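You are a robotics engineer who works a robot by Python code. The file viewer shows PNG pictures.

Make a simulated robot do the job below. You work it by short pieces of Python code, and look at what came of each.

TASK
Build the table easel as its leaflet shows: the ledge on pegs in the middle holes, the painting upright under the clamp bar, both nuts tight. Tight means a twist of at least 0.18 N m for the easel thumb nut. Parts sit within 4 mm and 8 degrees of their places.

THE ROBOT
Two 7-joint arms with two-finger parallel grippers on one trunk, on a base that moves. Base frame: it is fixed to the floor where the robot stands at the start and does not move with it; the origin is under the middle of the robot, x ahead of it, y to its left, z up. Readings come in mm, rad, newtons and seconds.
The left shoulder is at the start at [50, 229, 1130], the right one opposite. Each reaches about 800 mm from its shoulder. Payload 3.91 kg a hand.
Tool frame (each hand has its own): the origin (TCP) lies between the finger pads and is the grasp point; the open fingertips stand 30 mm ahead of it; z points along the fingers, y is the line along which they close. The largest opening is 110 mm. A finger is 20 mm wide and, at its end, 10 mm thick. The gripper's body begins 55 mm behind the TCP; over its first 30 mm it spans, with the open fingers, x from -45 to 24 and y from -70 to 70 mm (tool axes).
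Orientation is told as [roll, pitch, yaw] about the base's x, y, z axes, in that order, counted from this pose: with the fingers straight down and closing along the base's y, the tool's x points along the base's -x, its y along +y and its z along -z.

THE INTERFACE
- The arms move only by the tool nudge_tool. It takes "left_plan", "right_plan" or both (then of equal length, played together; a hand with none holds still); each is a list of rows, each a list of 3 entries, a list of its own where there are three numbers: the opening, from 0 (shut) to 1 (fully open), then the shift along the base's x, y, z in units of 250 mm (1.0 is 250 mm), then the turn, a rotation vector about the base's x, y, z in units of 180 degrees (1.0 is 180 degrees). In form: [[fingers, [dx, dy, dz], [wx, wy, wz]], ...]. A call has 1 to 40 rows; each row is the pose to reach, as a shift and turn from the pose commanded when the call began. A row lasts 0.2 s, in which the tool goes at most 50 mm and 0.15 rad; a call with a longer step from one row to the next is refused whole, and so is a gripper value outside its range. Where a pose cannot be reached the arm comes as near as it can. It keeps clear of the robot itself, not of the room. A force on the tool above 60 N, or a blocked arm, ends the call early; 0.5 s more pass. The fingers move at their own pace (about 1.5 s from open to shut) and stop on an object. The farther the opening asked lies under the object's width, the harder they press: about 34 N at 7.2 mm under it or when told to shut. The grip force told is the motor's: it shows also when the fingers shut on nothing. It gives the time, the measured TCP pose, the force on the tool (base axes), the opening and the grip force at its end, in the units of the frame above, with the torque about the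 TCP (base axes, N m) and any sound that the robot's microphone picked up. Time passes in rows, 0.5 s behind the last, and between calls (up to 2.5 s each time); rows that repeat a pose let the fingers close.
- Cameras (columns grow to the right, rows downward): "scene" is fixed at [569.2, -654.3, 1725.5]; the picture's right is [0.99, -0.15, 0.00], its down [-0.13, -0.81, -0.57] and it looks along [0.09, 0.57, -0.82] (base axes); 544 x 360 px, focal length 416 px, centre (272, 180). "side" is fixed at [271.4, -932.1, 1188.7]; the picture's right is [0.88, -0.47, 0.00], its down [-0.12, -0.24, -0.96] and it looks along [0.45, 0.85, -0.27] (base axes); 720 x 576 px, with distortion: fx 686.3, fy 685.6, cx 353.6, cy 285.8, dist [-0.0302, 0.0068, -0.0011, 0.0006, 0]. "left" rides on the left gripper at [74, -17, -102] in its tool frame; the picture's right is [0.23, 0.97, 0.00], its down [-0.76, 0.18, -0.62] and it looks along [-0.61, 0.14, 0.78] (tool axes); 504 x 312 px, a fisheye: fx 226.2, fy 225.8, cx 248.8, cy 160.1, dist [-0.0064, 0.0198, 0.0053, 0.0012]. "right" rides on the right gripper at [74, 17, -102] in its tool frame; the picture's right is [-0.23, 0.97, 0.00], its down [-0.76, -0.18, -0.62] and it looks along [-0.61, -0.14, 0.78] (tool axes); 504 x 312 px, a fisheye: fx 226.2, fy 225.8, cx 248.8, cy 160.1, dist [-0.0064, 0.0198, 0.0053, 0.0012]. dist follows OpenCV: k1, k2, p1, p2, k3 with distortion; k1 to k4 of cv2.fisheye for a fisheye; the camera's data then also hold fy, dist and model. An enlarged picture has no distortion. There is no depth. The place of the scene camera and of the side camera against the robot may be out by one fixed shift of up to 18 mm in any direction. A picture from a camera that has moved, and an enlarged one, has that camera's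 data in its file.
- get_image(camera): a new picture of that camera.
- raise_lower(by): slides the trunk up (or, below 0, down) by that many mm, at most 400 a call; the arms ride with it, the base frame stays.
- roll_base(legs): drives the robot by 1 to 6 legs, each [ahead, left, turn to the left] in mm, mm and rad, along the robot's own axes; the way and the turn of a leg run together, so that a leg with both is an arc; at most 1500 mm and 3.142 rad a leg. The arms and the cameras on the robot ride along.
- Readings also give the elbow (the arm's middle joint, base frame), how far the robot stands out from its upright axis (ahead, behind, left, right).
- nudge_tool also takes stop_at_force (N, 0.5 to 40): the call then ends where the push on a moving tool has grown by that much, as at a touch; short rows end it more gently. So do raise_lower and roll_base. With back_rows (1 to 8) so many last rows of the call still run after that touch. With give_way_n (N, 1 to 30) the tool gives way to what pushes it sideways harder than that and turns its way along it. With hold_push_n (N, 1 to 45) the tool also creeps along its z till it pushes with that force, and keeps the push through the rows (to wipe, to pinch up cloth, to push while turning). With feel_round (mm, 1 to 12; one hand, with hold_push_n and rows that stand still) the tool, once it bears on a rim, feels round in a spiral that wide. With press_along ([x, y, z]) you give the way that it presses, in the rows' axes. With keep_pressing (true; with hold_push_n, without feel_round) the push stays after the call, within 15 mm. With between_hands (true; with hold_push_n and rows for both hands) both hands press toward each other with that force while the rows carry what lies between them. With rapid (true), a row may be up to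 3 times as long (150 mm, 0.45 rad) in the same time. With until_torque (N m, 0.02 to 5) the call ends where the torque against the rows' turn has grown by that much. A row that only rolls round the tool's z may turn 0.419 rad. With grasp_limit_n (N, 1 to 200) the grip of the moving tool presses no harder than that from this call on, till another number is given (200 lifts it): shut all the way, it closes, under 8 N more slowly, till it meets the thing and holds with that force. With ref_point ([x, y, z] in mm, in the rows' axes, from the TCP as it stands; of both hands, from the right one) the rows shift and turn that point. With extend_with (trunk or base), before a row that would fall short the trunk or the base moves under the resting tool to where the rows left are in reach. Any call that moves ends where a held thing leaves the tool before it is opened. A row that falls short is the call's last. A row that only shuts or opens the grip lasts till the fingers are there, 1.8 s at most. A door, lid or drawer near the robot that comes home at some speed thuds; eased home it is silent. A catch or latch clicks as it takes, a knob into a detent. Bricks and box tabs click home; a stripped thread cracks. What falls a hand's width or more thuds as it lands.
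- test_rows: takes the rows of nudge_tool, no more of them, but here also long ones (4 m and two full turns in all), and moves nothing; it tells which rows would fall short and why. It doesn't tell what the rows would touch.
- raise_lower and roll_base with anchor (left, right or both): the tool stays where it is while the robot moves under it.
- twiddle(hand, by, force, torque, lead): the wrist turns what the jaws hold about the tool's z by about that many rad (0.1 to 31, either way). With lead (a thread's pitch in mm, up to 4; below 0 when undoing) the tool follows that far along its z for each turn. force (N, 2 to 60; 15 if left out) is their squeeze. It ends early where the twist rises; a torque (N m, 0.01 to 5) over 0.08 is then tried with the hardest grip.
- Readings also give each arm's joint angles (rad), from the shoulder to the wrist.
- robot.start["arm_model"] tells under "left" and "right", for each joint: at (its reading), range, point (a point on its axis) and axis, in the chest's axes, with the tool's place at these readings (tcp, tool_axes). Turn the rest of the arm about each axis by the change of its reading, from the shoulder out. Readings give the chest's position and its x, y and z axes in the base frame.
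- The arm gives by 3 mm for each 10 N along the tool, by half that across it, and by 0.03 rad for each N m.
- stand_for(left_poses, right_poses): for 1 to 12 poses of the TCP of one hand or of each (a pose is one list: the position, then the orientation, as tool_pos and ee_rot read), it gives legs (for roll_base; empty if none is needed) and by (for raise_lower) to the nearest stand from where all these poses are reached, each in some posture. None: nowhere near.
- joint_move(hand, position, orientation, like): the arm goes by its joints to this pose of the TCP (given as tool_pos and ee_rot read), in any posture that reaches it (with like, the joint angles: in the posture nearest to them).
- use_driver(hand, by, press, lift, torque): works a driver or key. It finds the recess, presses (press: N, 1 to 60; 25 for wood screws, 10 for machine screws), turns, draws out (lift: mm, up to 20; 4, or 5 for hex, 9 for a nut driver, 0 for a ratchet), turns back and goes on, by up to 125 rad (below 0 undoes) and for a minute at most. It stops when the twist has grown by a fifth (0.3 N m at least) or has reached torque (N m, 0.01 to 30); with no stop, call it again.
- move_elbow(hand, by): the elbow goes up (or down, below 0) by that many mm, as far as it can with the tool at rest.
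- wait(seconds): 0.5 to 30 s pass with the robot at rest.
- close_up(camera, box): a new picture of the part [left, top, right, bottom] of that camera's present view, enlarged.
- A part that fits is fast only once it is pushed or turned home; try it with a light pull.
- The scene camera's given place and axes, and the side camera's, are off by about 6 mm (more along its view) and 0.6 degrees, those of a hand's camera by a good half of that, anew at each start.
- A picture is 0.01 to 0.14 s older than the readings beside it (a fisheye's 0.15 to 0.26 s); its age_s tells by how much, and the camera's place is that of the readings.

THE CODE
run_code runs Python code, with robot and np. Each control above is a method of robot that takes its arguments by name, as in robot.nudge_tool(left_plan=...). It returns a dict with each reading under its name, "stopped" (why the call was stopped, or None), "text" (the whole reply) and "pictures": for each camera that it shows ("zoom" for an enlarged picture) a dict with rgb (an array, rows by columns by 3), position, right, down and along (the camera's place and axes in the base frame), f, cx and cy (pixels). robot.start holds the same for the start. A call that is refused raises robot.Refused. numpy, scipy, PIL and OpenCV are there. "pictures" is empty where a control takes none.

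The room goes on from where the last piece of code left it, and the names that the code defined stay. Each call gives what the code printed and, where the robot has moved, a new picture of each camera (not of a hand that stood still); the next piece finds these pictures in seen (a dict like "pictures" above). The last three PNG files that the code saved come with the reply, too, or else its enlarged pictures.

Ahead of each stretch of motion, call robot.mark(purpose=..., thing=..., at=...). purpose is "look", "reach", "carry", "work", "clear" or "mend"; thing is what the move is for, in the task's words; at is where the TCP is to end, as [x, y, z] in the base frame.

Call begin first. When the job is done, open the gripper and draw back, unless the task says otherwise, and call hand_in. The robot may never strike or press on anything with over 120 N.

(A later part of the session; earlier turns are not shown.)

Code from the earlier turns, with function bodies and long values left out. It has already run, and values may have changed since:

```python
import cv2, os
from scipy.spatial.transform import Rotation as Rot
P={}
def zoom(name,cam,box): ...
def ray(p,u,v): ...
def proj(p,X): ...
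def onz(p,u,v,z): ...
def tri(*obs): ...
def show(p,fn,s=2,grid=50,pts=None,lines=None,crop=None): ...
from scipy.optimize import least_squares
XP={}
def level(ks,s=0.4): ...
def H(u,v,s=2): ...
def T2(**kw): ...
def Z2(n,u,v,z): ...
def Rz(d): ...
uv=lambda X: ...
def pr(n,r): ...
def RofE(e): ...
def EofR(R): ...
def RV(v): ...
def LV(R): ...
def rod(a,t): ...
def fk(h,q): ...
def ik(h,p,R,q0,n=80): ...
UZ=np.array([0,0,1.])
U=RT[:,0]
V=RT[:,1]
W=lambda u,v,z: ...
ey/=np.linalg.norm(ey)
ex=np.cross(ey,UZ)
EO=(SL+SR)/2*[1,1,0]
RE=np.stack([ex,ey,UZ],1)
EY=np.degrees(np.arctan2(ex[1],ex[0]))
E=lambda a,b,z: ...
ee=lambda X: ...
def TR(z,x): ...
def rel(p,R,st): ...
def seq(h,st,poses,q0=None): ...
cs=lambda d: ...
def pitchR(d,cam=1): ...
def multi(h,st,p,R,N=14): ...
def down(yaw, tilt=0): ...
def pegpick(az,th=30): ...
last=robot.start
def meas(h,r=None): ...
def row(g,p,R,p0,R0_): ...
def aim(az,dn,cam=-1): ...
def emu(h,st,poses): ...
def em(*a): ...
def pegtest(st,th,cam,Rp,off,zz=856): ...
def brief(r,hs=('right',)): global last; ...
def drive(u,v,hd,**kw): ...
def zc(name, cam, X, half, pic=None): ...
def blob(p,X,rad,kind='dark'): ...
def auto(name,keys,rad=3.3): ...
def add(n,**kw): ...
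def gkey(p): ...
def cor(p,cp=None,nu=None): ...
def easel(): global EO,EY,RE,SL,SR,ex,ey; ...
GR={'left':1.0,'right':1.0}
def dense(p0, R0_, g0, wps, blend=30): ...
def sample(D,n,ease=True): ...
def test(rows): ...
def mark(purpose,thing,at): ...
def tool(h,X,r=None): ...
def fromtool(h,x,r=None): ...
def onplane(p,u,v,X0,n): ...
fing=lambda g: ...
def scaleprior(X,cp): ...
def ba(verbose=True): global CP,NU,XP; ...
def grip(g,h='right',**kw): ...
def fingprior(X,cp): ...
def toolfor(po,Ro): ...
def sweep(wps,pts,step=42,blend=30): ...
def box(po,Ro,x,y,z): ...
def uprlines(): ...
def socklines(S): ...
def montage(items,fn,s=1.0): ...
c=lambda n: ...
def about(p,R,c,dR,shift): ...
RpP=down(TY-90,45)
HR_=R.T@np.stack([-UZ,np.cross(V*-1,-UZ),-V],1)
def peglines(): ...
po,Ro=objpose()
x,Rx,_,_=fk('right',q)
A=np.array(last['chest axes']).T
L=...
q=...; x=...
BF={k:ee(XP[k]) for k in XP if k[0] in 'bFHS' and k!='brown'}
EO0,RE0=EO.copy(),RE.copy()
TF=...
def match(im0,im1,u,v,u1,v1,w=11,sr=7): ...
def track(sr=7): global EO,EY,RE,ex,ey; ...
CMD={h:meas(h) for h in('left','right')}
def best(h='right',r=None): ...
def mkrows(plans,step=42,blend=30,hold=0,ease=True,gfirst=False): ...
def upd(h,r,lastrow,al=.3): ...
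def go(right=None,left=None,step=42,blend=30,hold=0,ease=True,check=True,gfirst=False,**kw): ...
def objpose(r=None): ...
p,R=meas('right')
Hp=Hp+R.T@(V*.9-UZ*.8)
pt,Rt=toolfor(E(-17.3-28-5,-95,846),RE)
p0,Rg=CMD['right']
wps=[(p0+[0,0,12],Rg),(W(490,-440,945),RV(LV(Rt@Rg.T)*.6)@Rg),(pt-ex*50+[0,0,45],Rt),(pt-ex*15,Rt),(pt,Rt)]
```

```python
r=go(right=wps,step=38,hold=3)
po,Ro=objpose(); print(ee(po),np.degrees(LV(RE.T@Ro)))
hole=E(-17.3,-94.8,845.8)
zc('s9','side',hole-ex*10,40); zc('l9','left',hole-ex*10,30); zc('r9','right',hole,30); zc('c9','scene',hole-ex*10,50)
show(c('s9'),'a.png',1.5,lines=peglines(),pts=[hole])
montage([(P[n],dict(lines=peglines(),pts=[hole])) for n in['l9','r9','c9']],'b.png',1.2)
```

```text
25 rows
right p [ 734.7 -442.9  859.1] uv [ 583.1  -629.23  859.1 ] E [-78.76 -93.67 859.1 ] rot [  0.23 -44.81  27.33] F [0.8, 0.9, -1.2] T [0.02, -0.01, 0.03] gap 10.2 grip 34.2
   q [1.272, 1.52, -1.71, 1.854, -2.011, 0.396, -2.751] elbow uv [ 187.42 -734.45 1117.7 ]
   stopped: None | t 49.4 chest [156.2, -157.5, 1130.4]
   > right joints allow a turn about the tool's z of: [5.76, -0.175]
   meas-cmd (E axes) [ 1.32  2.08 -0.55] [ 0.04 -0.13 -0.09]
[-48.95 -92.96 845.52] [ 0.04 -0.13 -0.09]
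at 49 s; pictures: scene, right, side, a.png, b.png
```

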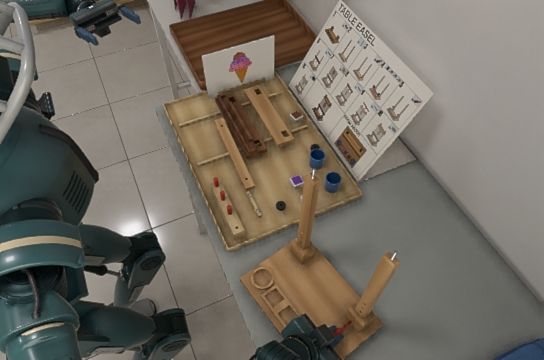

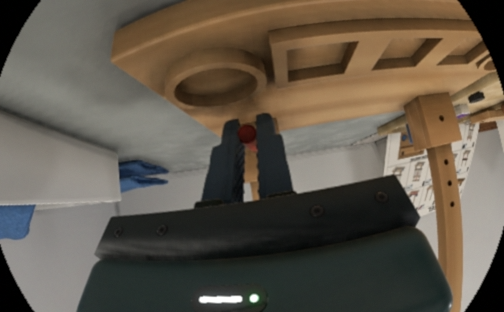

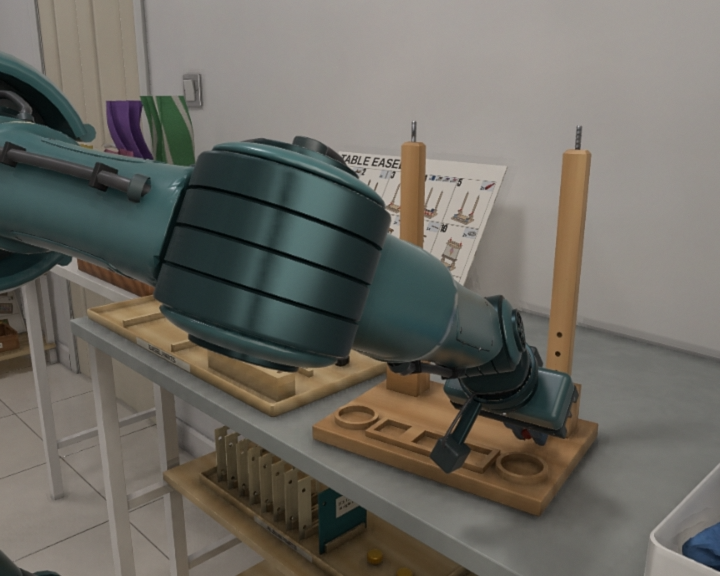

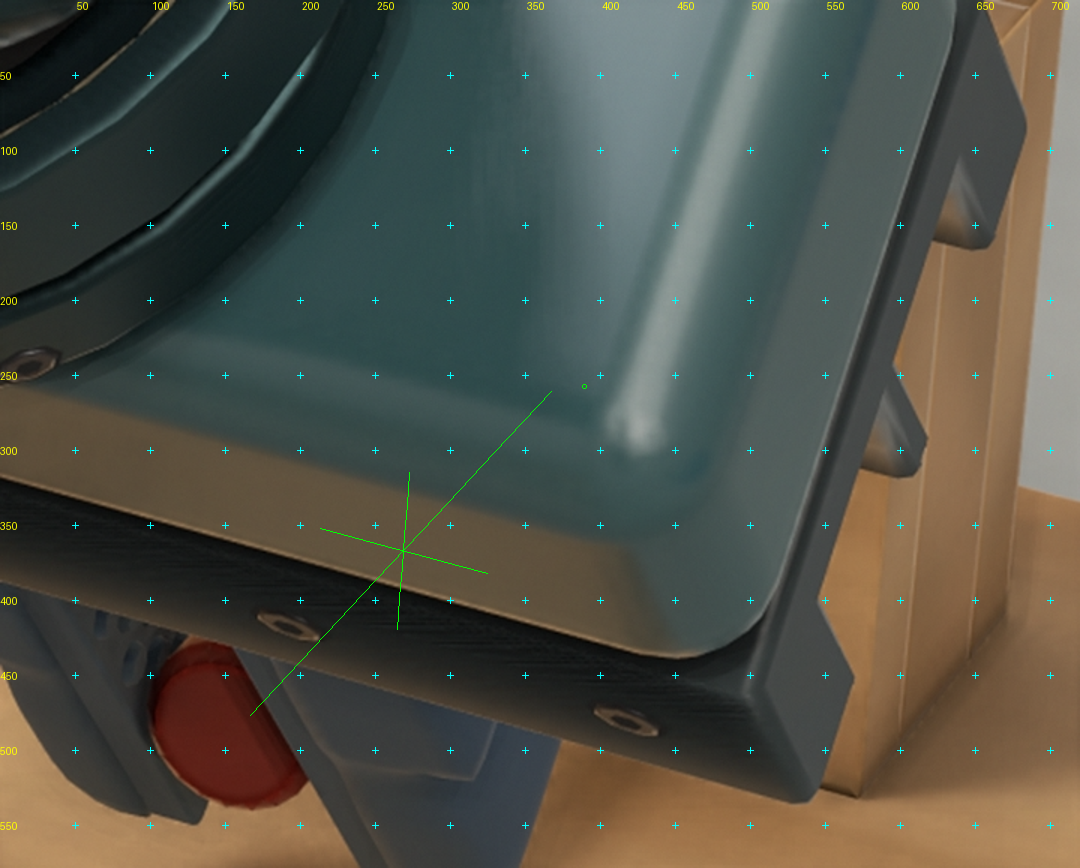

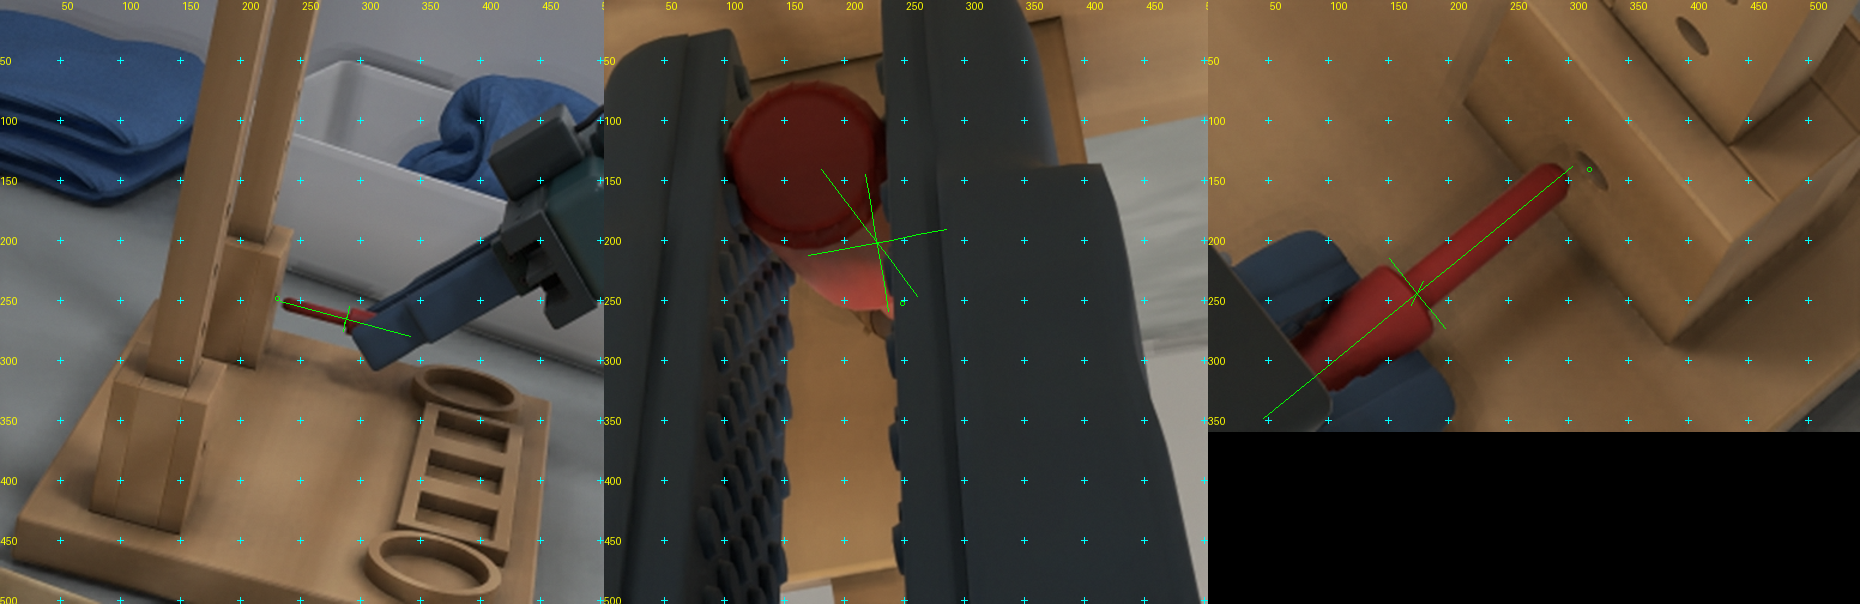

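```python
X,e=tri((c('s9'),*H(238,728,1.5)),(c('l9'),*proj(c('l9'),po-ex*30)[0])); print(ee(X),e)
print('tip by scene',ee(onz(c('c9'),*H(1563-1208,174,1.2),845.2)),'hole',ee(onz(c('c9'),*H(1591-1208,171,1.2),845.7)))
p,R=CMD['right']; s=-ey*2.2+UZ*.5
mark('work','peg',p+ex*33)
r=go(right=[(p+s+ex*1,R),(p+s+ex*34,R)],step=3,blend=0,ease=False,stop_at_force=2.5)
print(ee(objpose()[0]))
zc('c9','scene',hole-ex*10,50); zc('l9','left',hole-ex*10,30)
montage([(P[n],dict(lines=peglines(),pts=[hole])) for n in['l9','c9']],'b.png',1.2)
```

```text
[-79.18 -92.72 845.36] [0.4, 0.4]
tip by scene [-20.65 -92.84 845.2 ] hole [-17.28 -94.99 845.7 ]
12 rows
right p [ 738.9 -444.6  859.6] uv [ 586.67 -632.03  859.6 ] E [-75.83 -97.12 859.6 ] rot [  0.23 -44.81  27.33] F [1.1, -0.3, -0.8] T [0.01, 0.03, -0.03] gap 10.2 grip 34.0
   q [1.272, 1.506, -1.703, 1.829, -1.981, 0.398, -2.779] elbow uv [ 191.67 -728.39 1116.1 ]
   stopped: stopped in row 5 (right hand): the force on the tool changed by as much as was asked; the commanded pose now lies on the row's line, as far along as the tool got | t 50.8 chest [156.3, -157.5, 1130.4]
   > right joints allow a turn about the tool's z of: [5.76, -0.175]
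   > stopped in row 5 (right hand): the force on the tool changed by as much as was asked; the commanded pose now lies on the row's line, as far along as the tool got
   meas-cmd (E axes) [-29.03  -0.16  -0.54] [ 0.02 -0.08 -0.12]
[-44.91 -96.81 845.86]
at 51 s; pictures: scene, right, side, b.png
```

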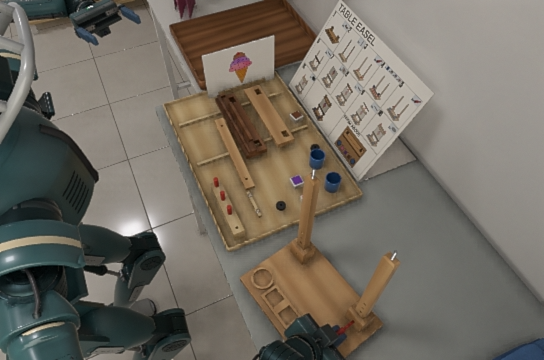

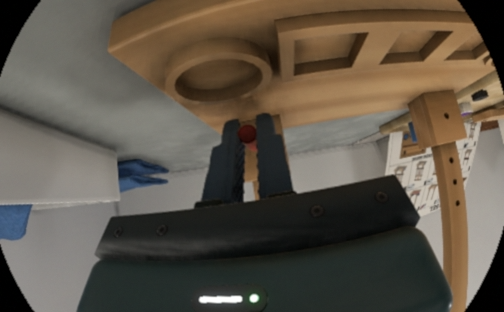

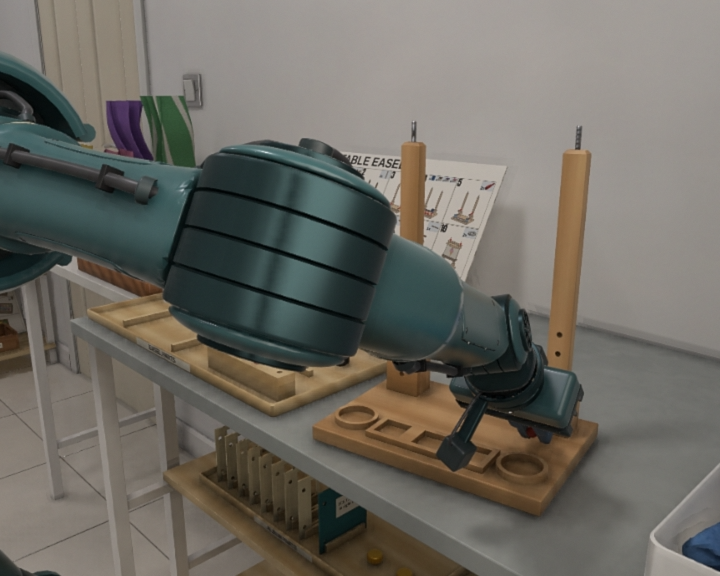

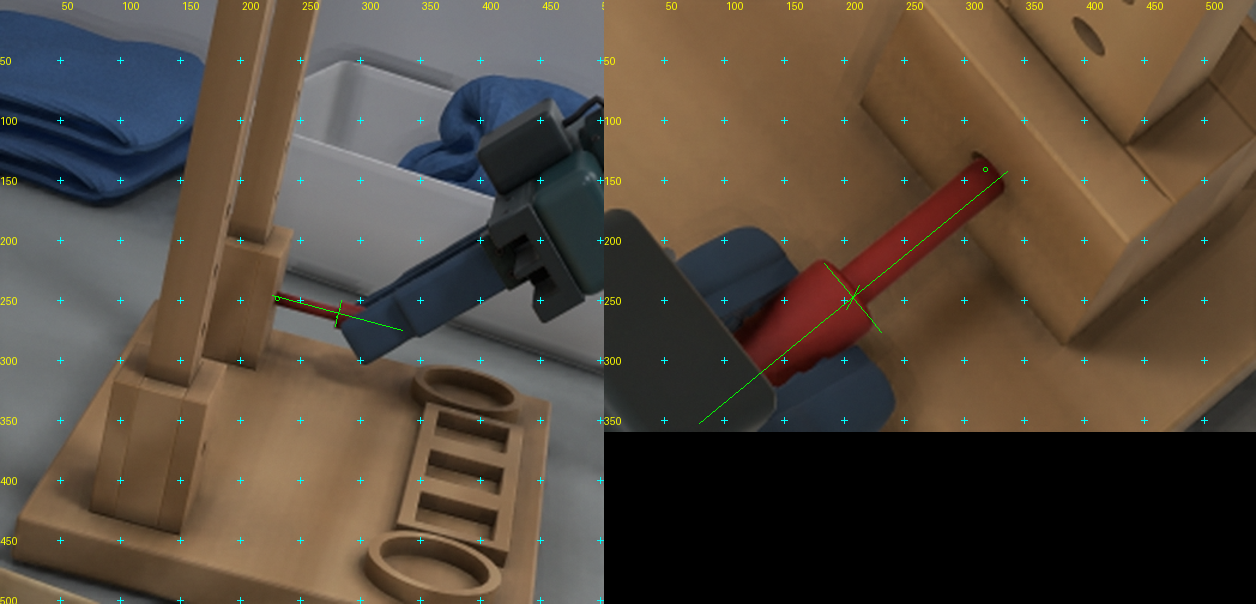

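```python
p,R=CMD['right']; s=ey*.9
r=go(right=[(p+s+ex*1,R),(p+s+ex*29,R)],step=2.5,blend=0,ease=False,stop_at_force=4)
print(ee(objpose()[0]))
track()
hole=E(-17.3,-94.8,845.8)
zc('c9','scene',hole-ex*10,50); zc('l9','left',hole-ex*10,30)
montage([(P[n],dict(lines=peglines(),pts=[hole])) for n in['l9','c9']],'b.png',1.2)
```

```text
12 rows
right p [ 764.8 -430.3  858.5] uv [ 615.52 -625.47  858.5 ] E [-46.25 -96.43 858.5 ] rot [  0.17 -44.69  27.27] F [-0.2, 0.3, -1.9] T [-0.04, 0.14, 0.04] gap 10.2 grip 34.2
   q [1.281, 1.419, -1.682, 1.747, -1.948, 0.428, -2.796] elbow uv [ 219.83 -727.47 1107.7 ]
   stopped: None | t 53.6 chest [156.4, -157.6, 1130.4]
   > right joints allow a turn about the tool's z of: [5.76, -0.175]
   meas-cmd (E axes) [ 0.31 -0.71 -0.39] [-0.04  0.16 -0.06]
[-15.64 -96.66 845.39]
base: n 44 med res 0.12 moved [0.49 0.09 0.  ] 0.16 total [0.99 0.02 0.  ] yaw 27.74
at 54 s; pictures: scene, right, side, b.png
```

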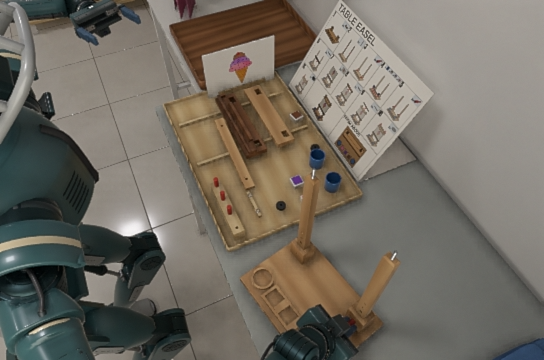

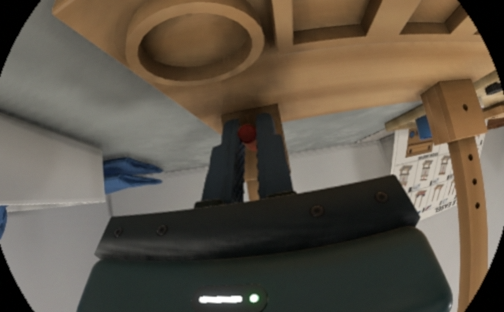

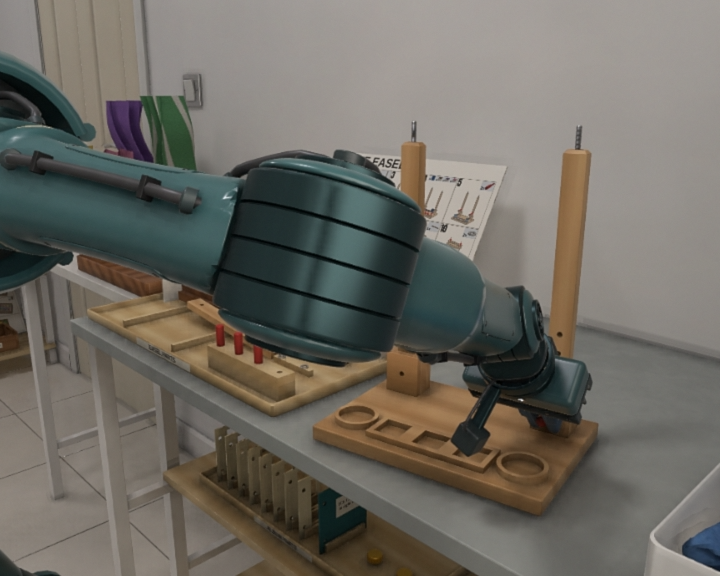

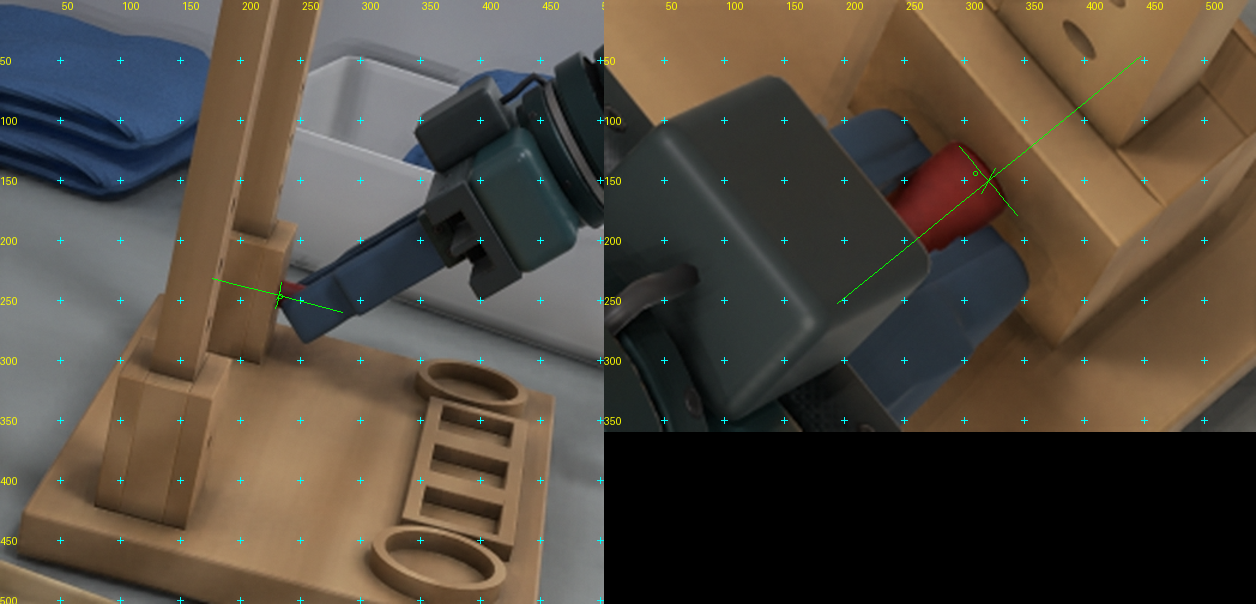

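```python
p,R=CMD['right']
mark('clear','peg',p-R[:,2]*45)
grip(.22)
PO={k:XP[k]+U*1.0 for k in ['P2','P3','P4']}
pg=PO['P2']*[1,1,0]+U*1.0-V*13.5+[0,0,872]
wps=[(p-R[:,2]*45,R,.22),(W(495,-470,950),RV(LV(RpP@R.T)*.45)@R,.22),(pg+[0,0,70]-V*25,RpP,.22),(pg+[0,0,30],RpP,.22)]
mark('reach','peg',pg)
r=go(right=wps,blend=30,hold=3)
if r:
    zc('r7','right',XP['P2'],50); zc('s7','side',E(-25,-95,850),45)
    show(c('r7'),'a.png',1.5,pts=list(PO.values()));show(c('s7'),'b.png',1.2,pts=[hole,hole-ex*29])
```

```text
right p [ 765.1 -430.   859. ] uv [ 615.89 -625.27  859.  ] E [-46.6  -96.27 859.  ] rot [ -0.23 -44.92  27.5 ] F [-0.7, 0.9, 0.0] T [-0.02, -0.04, 0.0] gap 24.3 grip 0.0
   q [1.278, 1.419, -1.681, 1.751, -1.969, 0.422, -2.78] elbow uv [ 219.77 -727.66 1109.4 ]
   stopped: None | t 54.3 chest [156.3, -157.5, 1130.4]
   > right joints allow a turn about the tool's z of: [5.76, -0.175]
23 rows
right p [ 568.9 -124.2  903. ] uv [ 512.16 -277.06  903.  ] E [-77.93 265.71 903.  ] rot [  0.06  44.81 -73.8 ] F [-0.4, -0.5, -0.3] T [0.02, -0.01, 0.0] gap 24.3 grip 0.1
   q [1.293, 0.923, -1.546, 1.976, -1.304, 0.806, -0.742] elbow uv [ 349.11 -659.96 1078.9 ]
   stopped: None | t 58.9 chest [155.8, -158.3, 1131.1]
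   > right joints allow a turn about the tool's z of: [4.538, -2.269]
   meas-cmd (E axes) [2.18 0.3  0.82] [-0.15 -0.05  0.1 ]
at 59 s; pictures: scene, right, side, a.png, b.png
```

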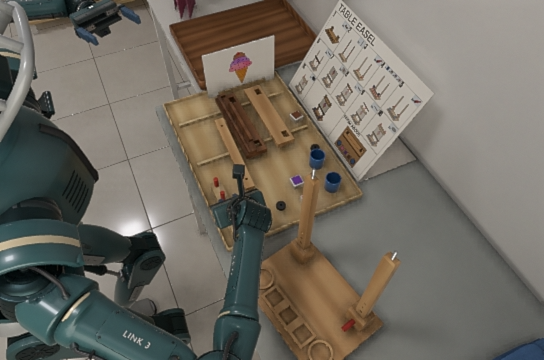

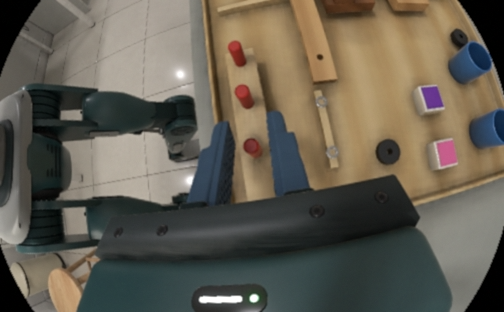

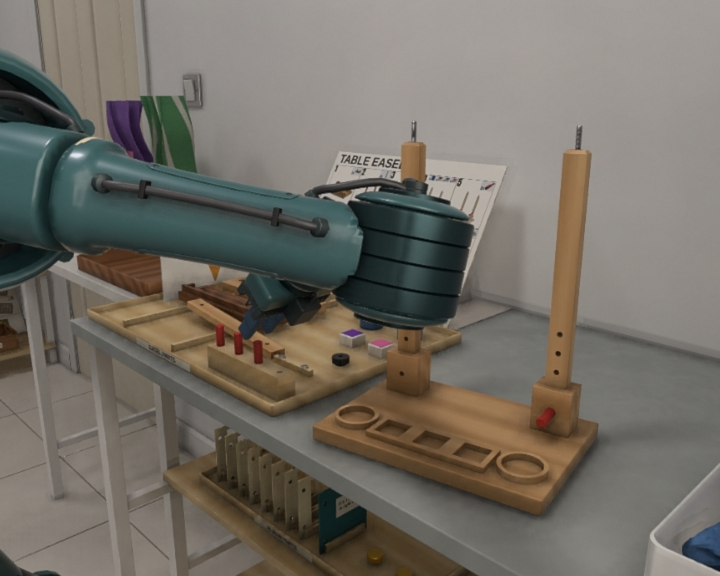

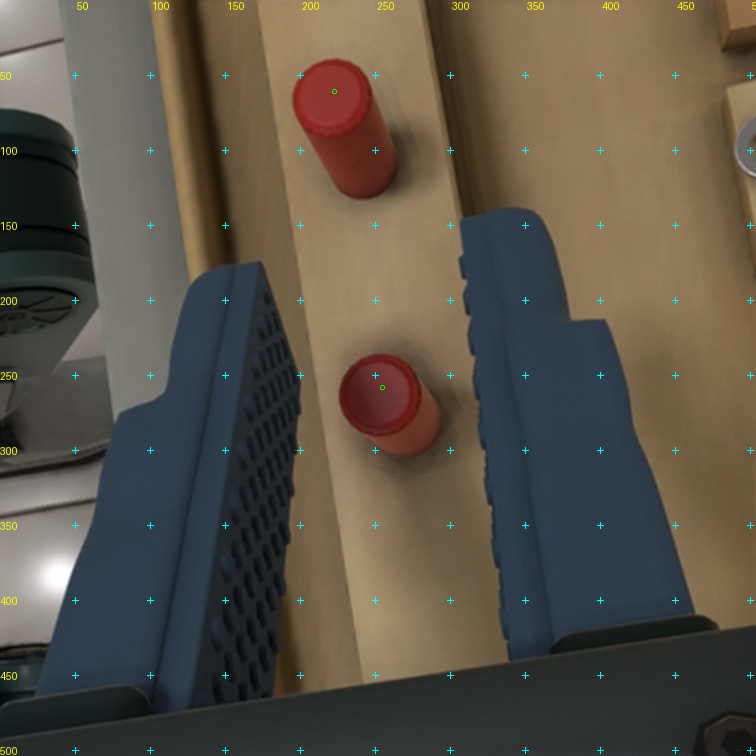

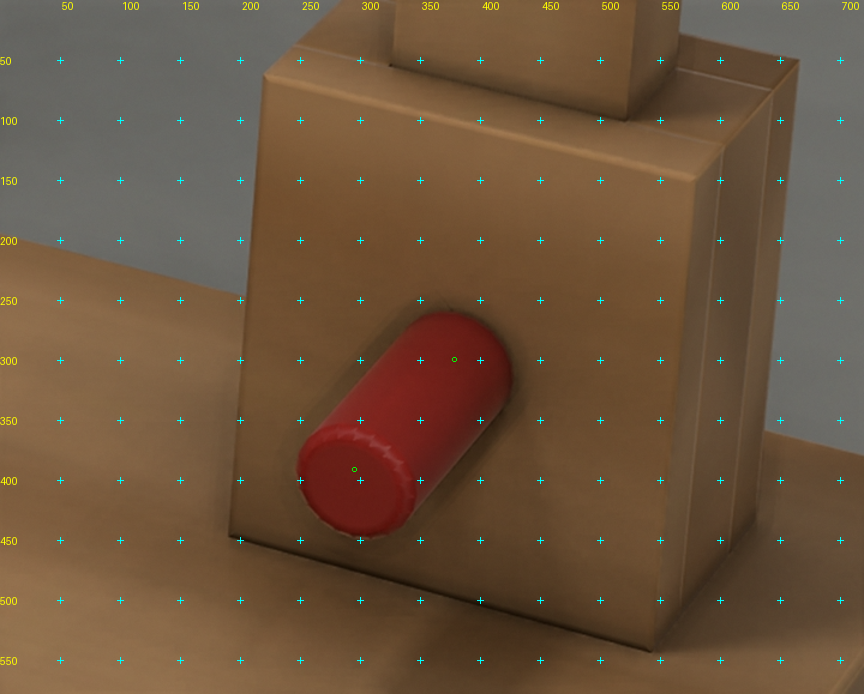

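```python
def redtop(n,guess,z=869):
    # centre of the peg's top disc, given by hand
    return onz(c(n),*guess,z)
x1=redtop('r7',H(379,393,1.5)); print(uv(x1))
pg=x1*[1,1,0]-V*13+[0,0,872]
go(right=[(pg+[0,0,20],RpP),(pg,RpP)],step=12,blend=6)
grip(0)
p,R=best()
Hp=np.array([-12.2,0,30.5]); print(R.T@(x1*[1,1,0]+[0,0,840]-p))
Hp=R.T@(x1*[1,1,0]+[0,0,840]-p); Hp[1]=0
HR_=R.T@np.stack([-UZ,np.cross(V*-1,-UZ),-V],1)
pt,Rt=toolfor(E(-17.3-28-5,95,845.8),RE)
p0,Rg=CMD['right']
wps=[(p0+[0,0,58],Rg),(W(490,-370,935),RV(LV(Rt@Rg.T)*.7)@Rg),(pt-ex*40+[0,0,35],Rt),(pt-ex*15,Rt),(pt,Rt)]
sweep(wps,[(28,0,0)],blend=20)
print(test(mkrows(dict(right=wps),blend=20)))
```

```text
[ 508.31 -264.95  869.  ]
4 rows
right p [ 566.7 -126.8  871.7] uv [ 509.33 -278.95  871.7 ] E [-81.09 264.43 871.7 ] rot [  0.17  44.81 -73.8 ] F [0.3, 0.2, -0.5] T [0.0, 0.02, 0.01] gap 24.3 grip 0.1
   q [1.23, 0.916, -1.569, 1.951, -1.337, 0.759, -0.784] elbow uv [ 348.28 -656.71 1065.3 ]
   stopped: None | t 60.1 chest [155.8, -158.3, 1131.1]
   > right joints allow a turn about the tool's z of: [4.712, -2.269]
   meas-cmd (E axes) [ 0.63 -0.85 -0.3 ] [-0.16 -0.07  0.02]
right p [ 566.7 -126.7  871.6] uv [ 509.36 -278.85  871.6 ] E [-81.04 264.52 871.6 ] rot [  0.17  44.81 -73.8 ] F [-0.6, 0.6, 0.5] T [0.02, 0.05, -0.01] gap 10.5 grip 33.7
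   q [1.23, 0.916, -1.569, 1.951, -1.337, 0.759, -0.784] elbow uv [ 348.28 -656.71 1065.3 ]
   stopped: None | t 60.9 chest [155.8, -158.3, 1131.1]
   > right joints allow a turn about the tool's z of: [4.712, -2.269]
[-12.64  -0.86  32.07]
[ 508. -280.  928.] [array([ 509., -267.,  868.])]
[ 506. -291.  931.] [array([ 512., -283.,  870.])]
[ 504. -301.  931.] [array([ 516., -298.,  871.])]
[ 502. -312.  932.] [array([ 520., -312.,  873.])]
[ 500. -322.  932.] [array([ 525., -325.,  877.])]
[ 497. -333.  933.] [array([ 529., -338.,  881.])]
[ 495. -344.  934.] [array([ 533., -349.,  885.])]
[ 493. -354.  934.] [array([ 536., -359.,  891.])]
[ 491. -365.  935.] [array([ 539., -368.,  897.])]
[ 492. -382.  929.] [array([ 544., -383.,  897.])]
[ 496. -404.  918.] [array([ 551., -402.,  892.])]
[ 499. -426.  907.] [array([ 557., -420.,  887.])]
[ 504. -449.  895.] [array([ 562., -438.,  880.])]
[ 543. -445.  859.] [array([ 601., -433.,  846.])]
every row is in reach
at 61 s; pictures: scene, right, side
```

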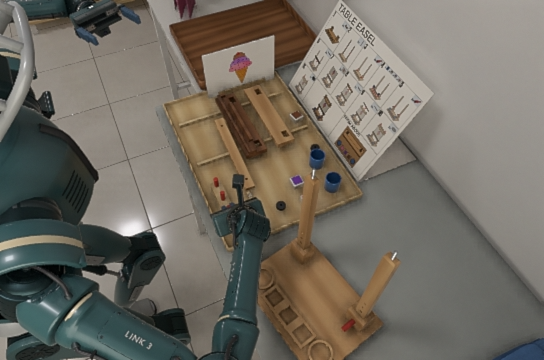

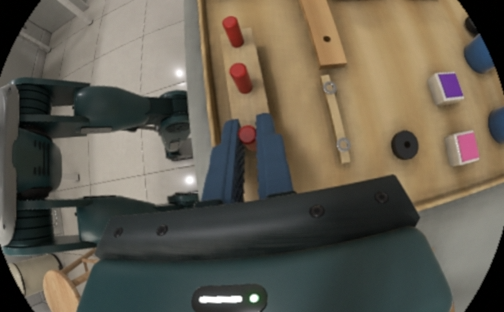

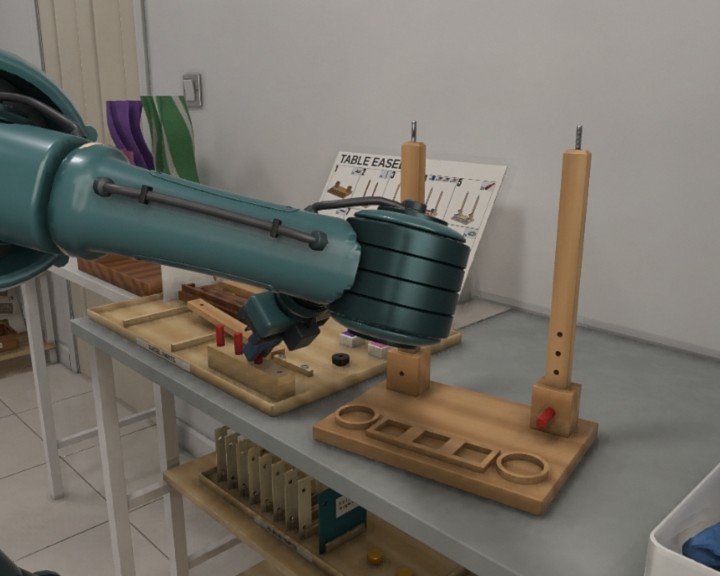

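```python
mark('carry','peg',pt+ex*33)
r=go(right=wps,step=30,blend=20,hold=3)
po,Ro=objpose(); print(ee(po),np.degrees(LV(RE.T@Ro)))
hole=E(-17.3,95.1,845.8)
zc('s9','side',hole-ex*20,45); zc('l9','left',hole-ex*10,30); zc('c9','scene',hole-ex*10,50)
show(c('s9'),'a.png',1.5,lines=peglines(),pts=[hole])
montage([(P[n],dict(lines=peglines(),pts=[hole])) for n in['l9','c9']],'b.png',1.5)
```

```text
32 rows
right p [ 644.4 -277.4  861.6] uv [ 542.23 -445.19  861.6 ] E [-82.41  94.97 861.6 ] rot [  0.   -45.26  28.07] F [0.1, 1.2, -0.1] T [0.01, 0.01, 0.03] gap 10.5 grip 34.1
   q [1.391, 1.25, -1.916, 2.274, -2.789, 0.852, -1.806] elbow uv [ 267.27 -712.74 1102.  ]
   stopped: None | t 67.4 chest [156.1, -158.4, 1131.6]
   > right joints allow a turn about the tool's z of: [6.283, -1.396]
   meas-cmd (E axes) [-0.59 -0.02  2.06] [ 0.02 -0.1   0.2 ]
[-50.87  95.09 847.91] [ 0.02 -0.1   0.2 ]
at 67 s; pictures: scene, right, side, a.png, b.png
```

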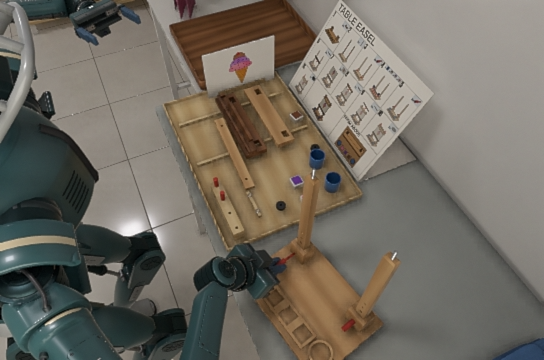

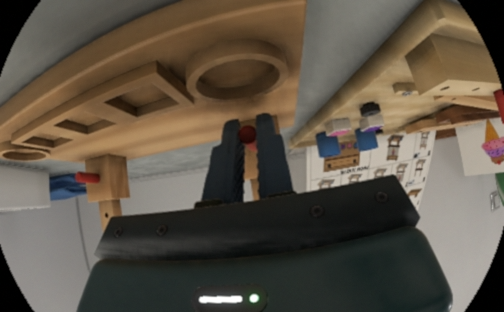

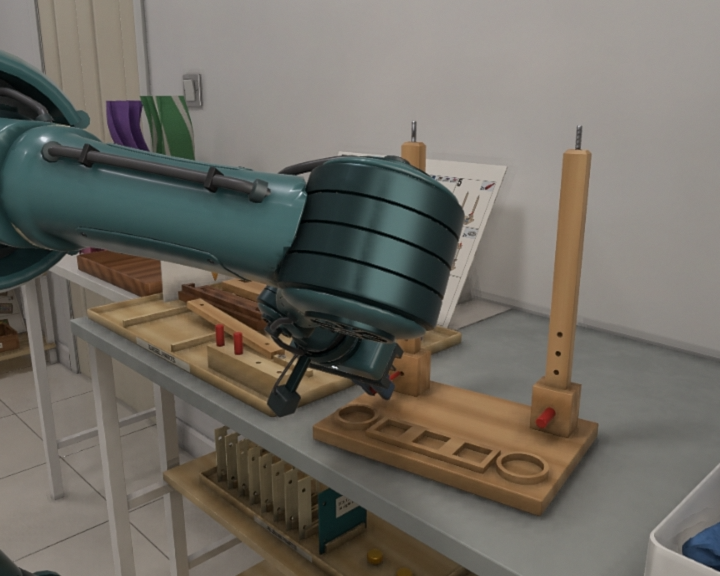

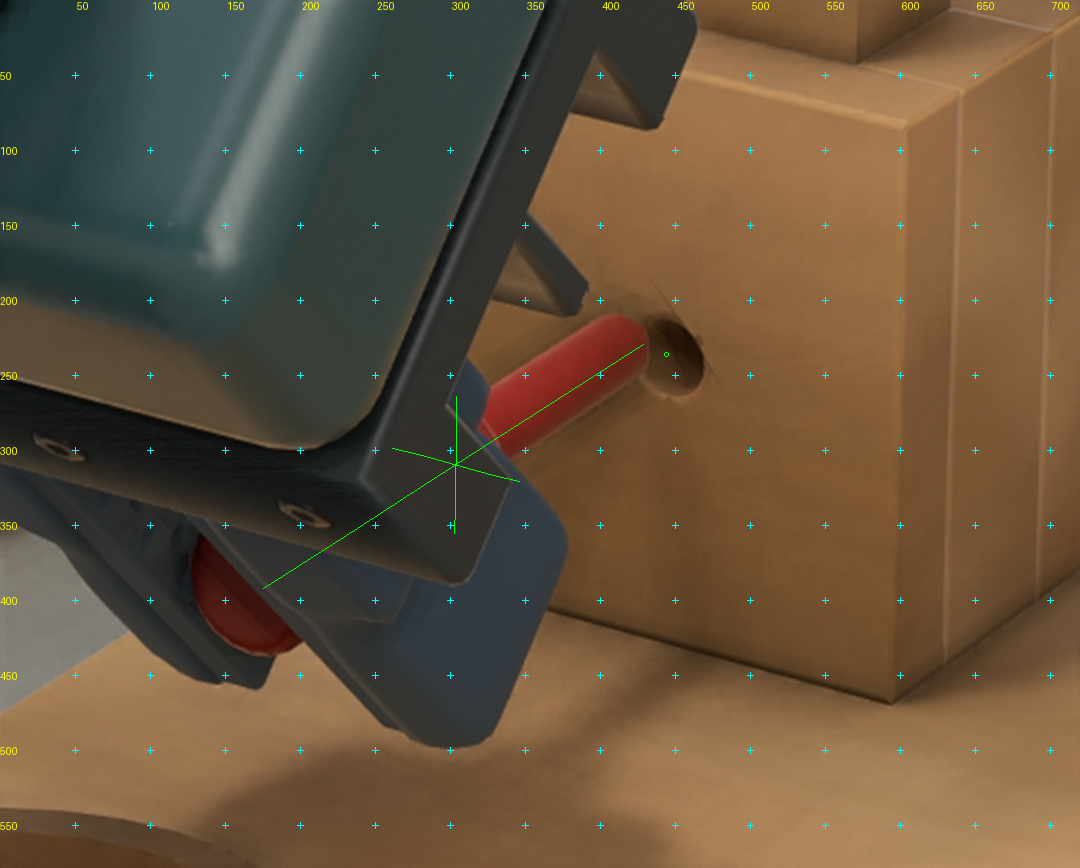

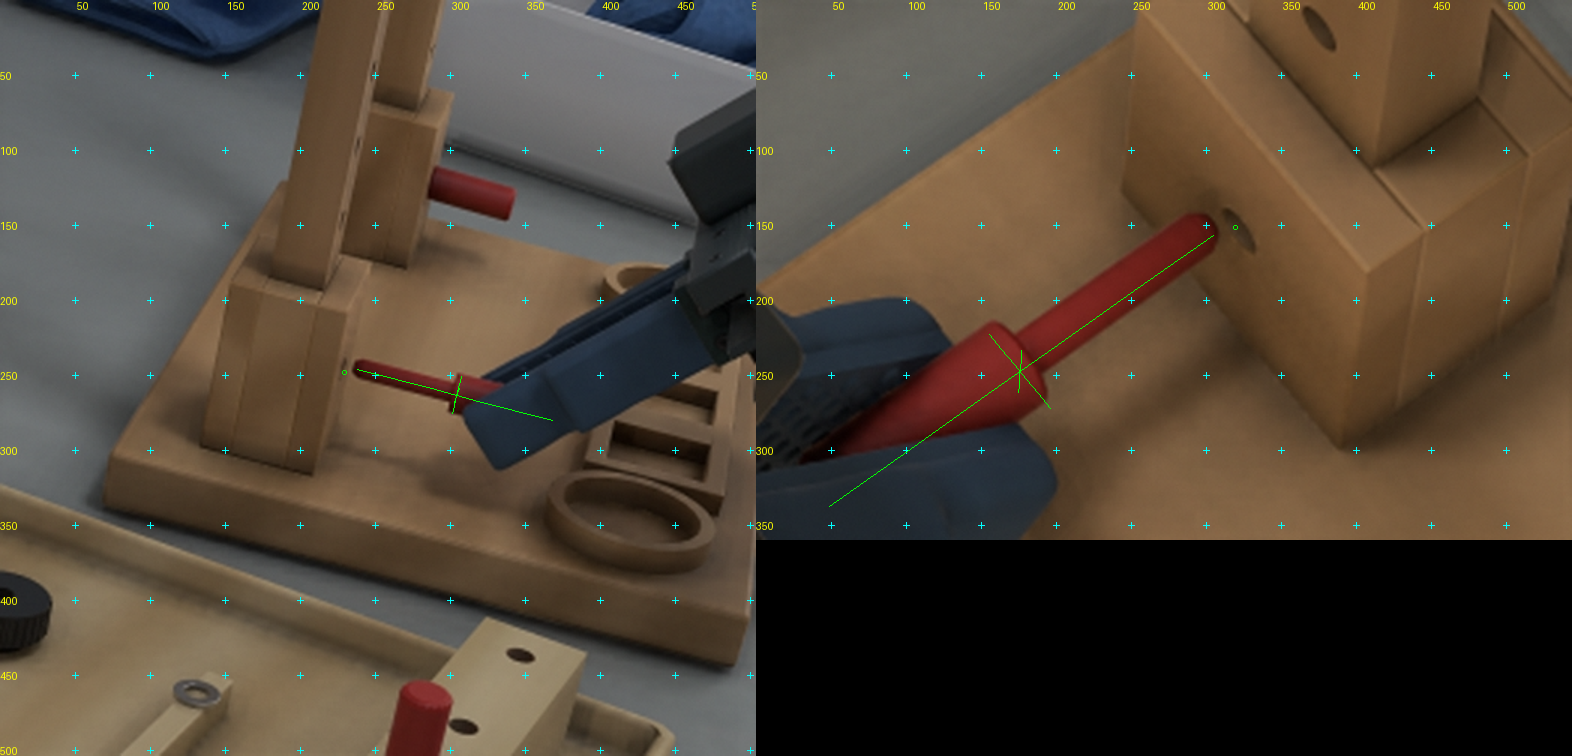

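```python
tp,e=tri((c('s9'),*H(615,348,1.5)),(c('c9'),*H(442,233,1.5))); print(ee(tp),e)
hl,e=tri((c('s9'),*H(671,356,1.5)),(c('c9'),*H(482,230,1.5))); print(ee(hl),e)
print(ee(CMD['right'][0]),ee(best()[0]))
```

```text
[-22.19  96.96 847.57] [0.2, 0.2]
[-17.28  94.72 845.73] [0.0, 0.0]
[-82.13  94.94 860.07] [-82.54  94.92 861.51]
at 67 s; pictures: none, as the robot has not moved
```

```python
p,R=CMD['right']
mark('work','peg',p+ex*33)
r=go(right=[(p-ey*2.1-UZ*1.2+ex*1.5,R)],step=2,blend=0,ease=False,hold=2)
zc('s9','side',hole-ex*20,45); zc('c9','scene',hole-ex*10,50)
montage([(P[n],dict(pts=[hl,hl-ex*3])) for n in['s9','c9']],'b.png',1.5)
```

```text
4 rows
right p [ 646.1 -277.2  858.9] uv [ 543.92 -445.47  858.9 ] E [-80.81  94.36 858.9 ] rot [  0.   -45.26  28.07] F [0.7, 0.8, 0.1] T [0.0, -0.01, -0.05] gap 10.5 grip 33.9
   q [1.391, 1.248, -1.916, 2.264, -2.789, 0.843, -1.808] elbow uv [ 268.75 -714.11 1102.7 ]
   stopped: None | t 68.3 chest [156.1, -158.4, 1131.6]
   > right joints allow a turn about the tool's z of: [6.283, -1.396]
   meas-cmd (E axes) [0.03 1.01 0.93] [ 0.02 -0.13  0.17]
at 68 s; pictures: scene, side, b.png
```

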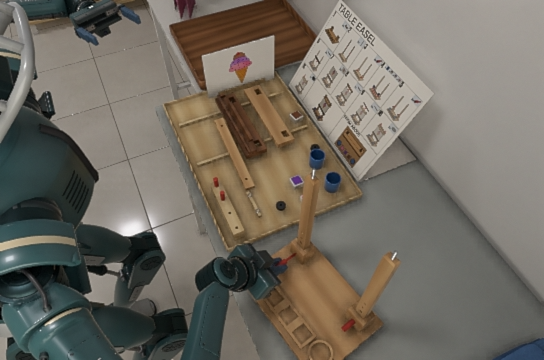

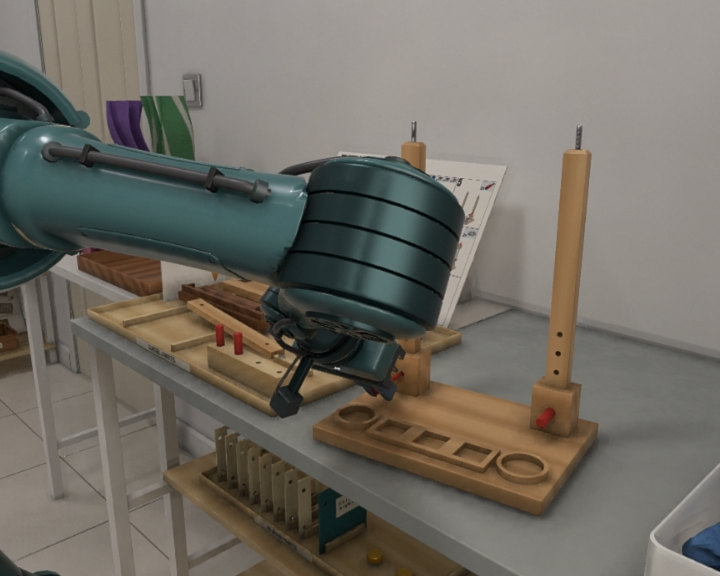

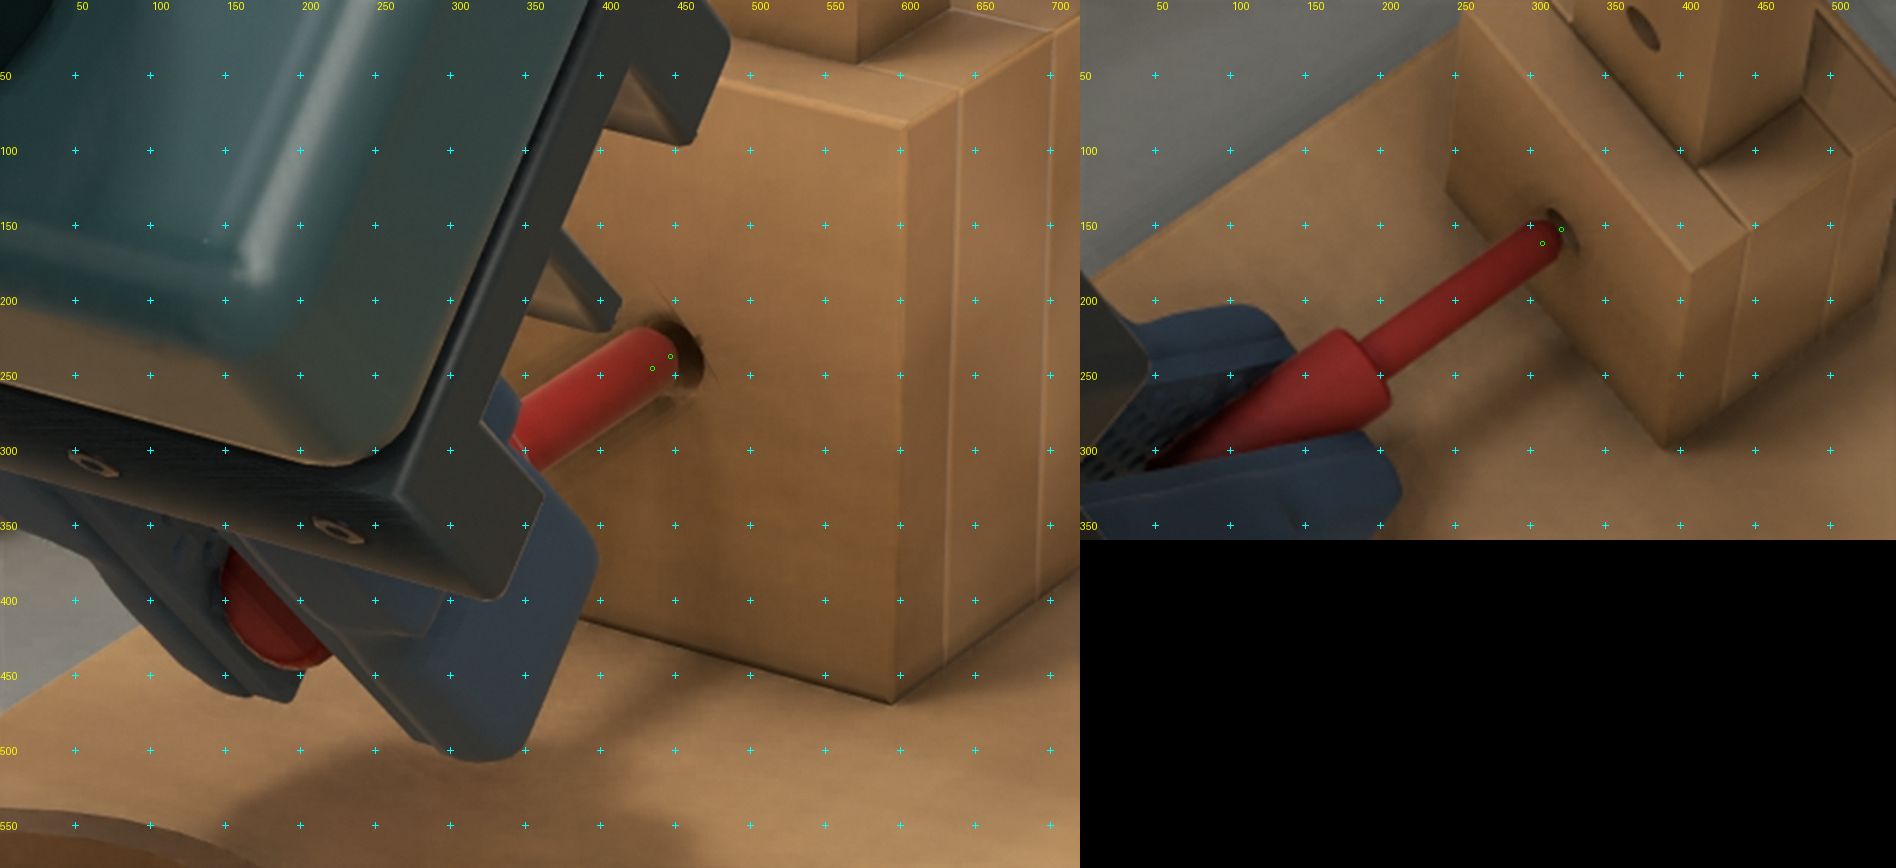

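```python
sh=ee(onz(c('c9'),*H(286,360,1.5),846.3)); print('shoulder',sh); d=-17.3-sh[0]
p,R=CMD['right']; s=-ey*.5-UZ*.4
r=go(right=[(p+s+ex*1,R),(p+s+ex*(d+.3),R)],step=3,blend=0,ease=False,stop_at_force=4)
track()
hole=E(-17.3,95,845.8)
zc('c9','scene',hole-ex*10,50); zc('l9','left',hole-ex*10,30)
montage([(P[n],dict(pts=[hole])) for n in['l9','c9']],'b.png',1.2)
```

```text
shoulder [-47.35  95.34 846.3 ]
11 rows
right p [ 672.9 -265.1  858.9] uv [ 573.02 -441.27  858.9 ] E [-51.46  92.59 858.9 ] rot [  0.11 -45.32  28.13] F [-0.4, 0.4, 0.2] T [0.0, -0.02, 0.04] gap 10.5 grip 34.3
   q [1.401, 1.176, -1.894, 2.173, -2.733, 0.824, -1.833] elbow uv [ 286.25 -703.96 1103.1 ]
   stopped: stopped in row 11 (right hand): the force on the tool changed by as much as was asked; the commanded pose now lies on the row's line, as far along as the tool got | t 71.3 chest [156.1, -158.3, 1131.6]
   > right joints allow a turn about the tool's z of: [6.283, -1.396]
   > stopped in row 11 (right hand): the force on the tool changed by as much as was asked; the commanded pose now lies on the row's line, as far along as the tool got
   meas-cmd (E axes) [-1.64  0.05  0.46] [ 0.01 -0.12  0.22]
base: n 46 med res 0.12 moved [-0.01 -0.1   0.  ] -0.05 total [ 0.98 -0.08  0.  ] yaw 27.69
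at 71 s; pictures: scene, right, side, b.png
```

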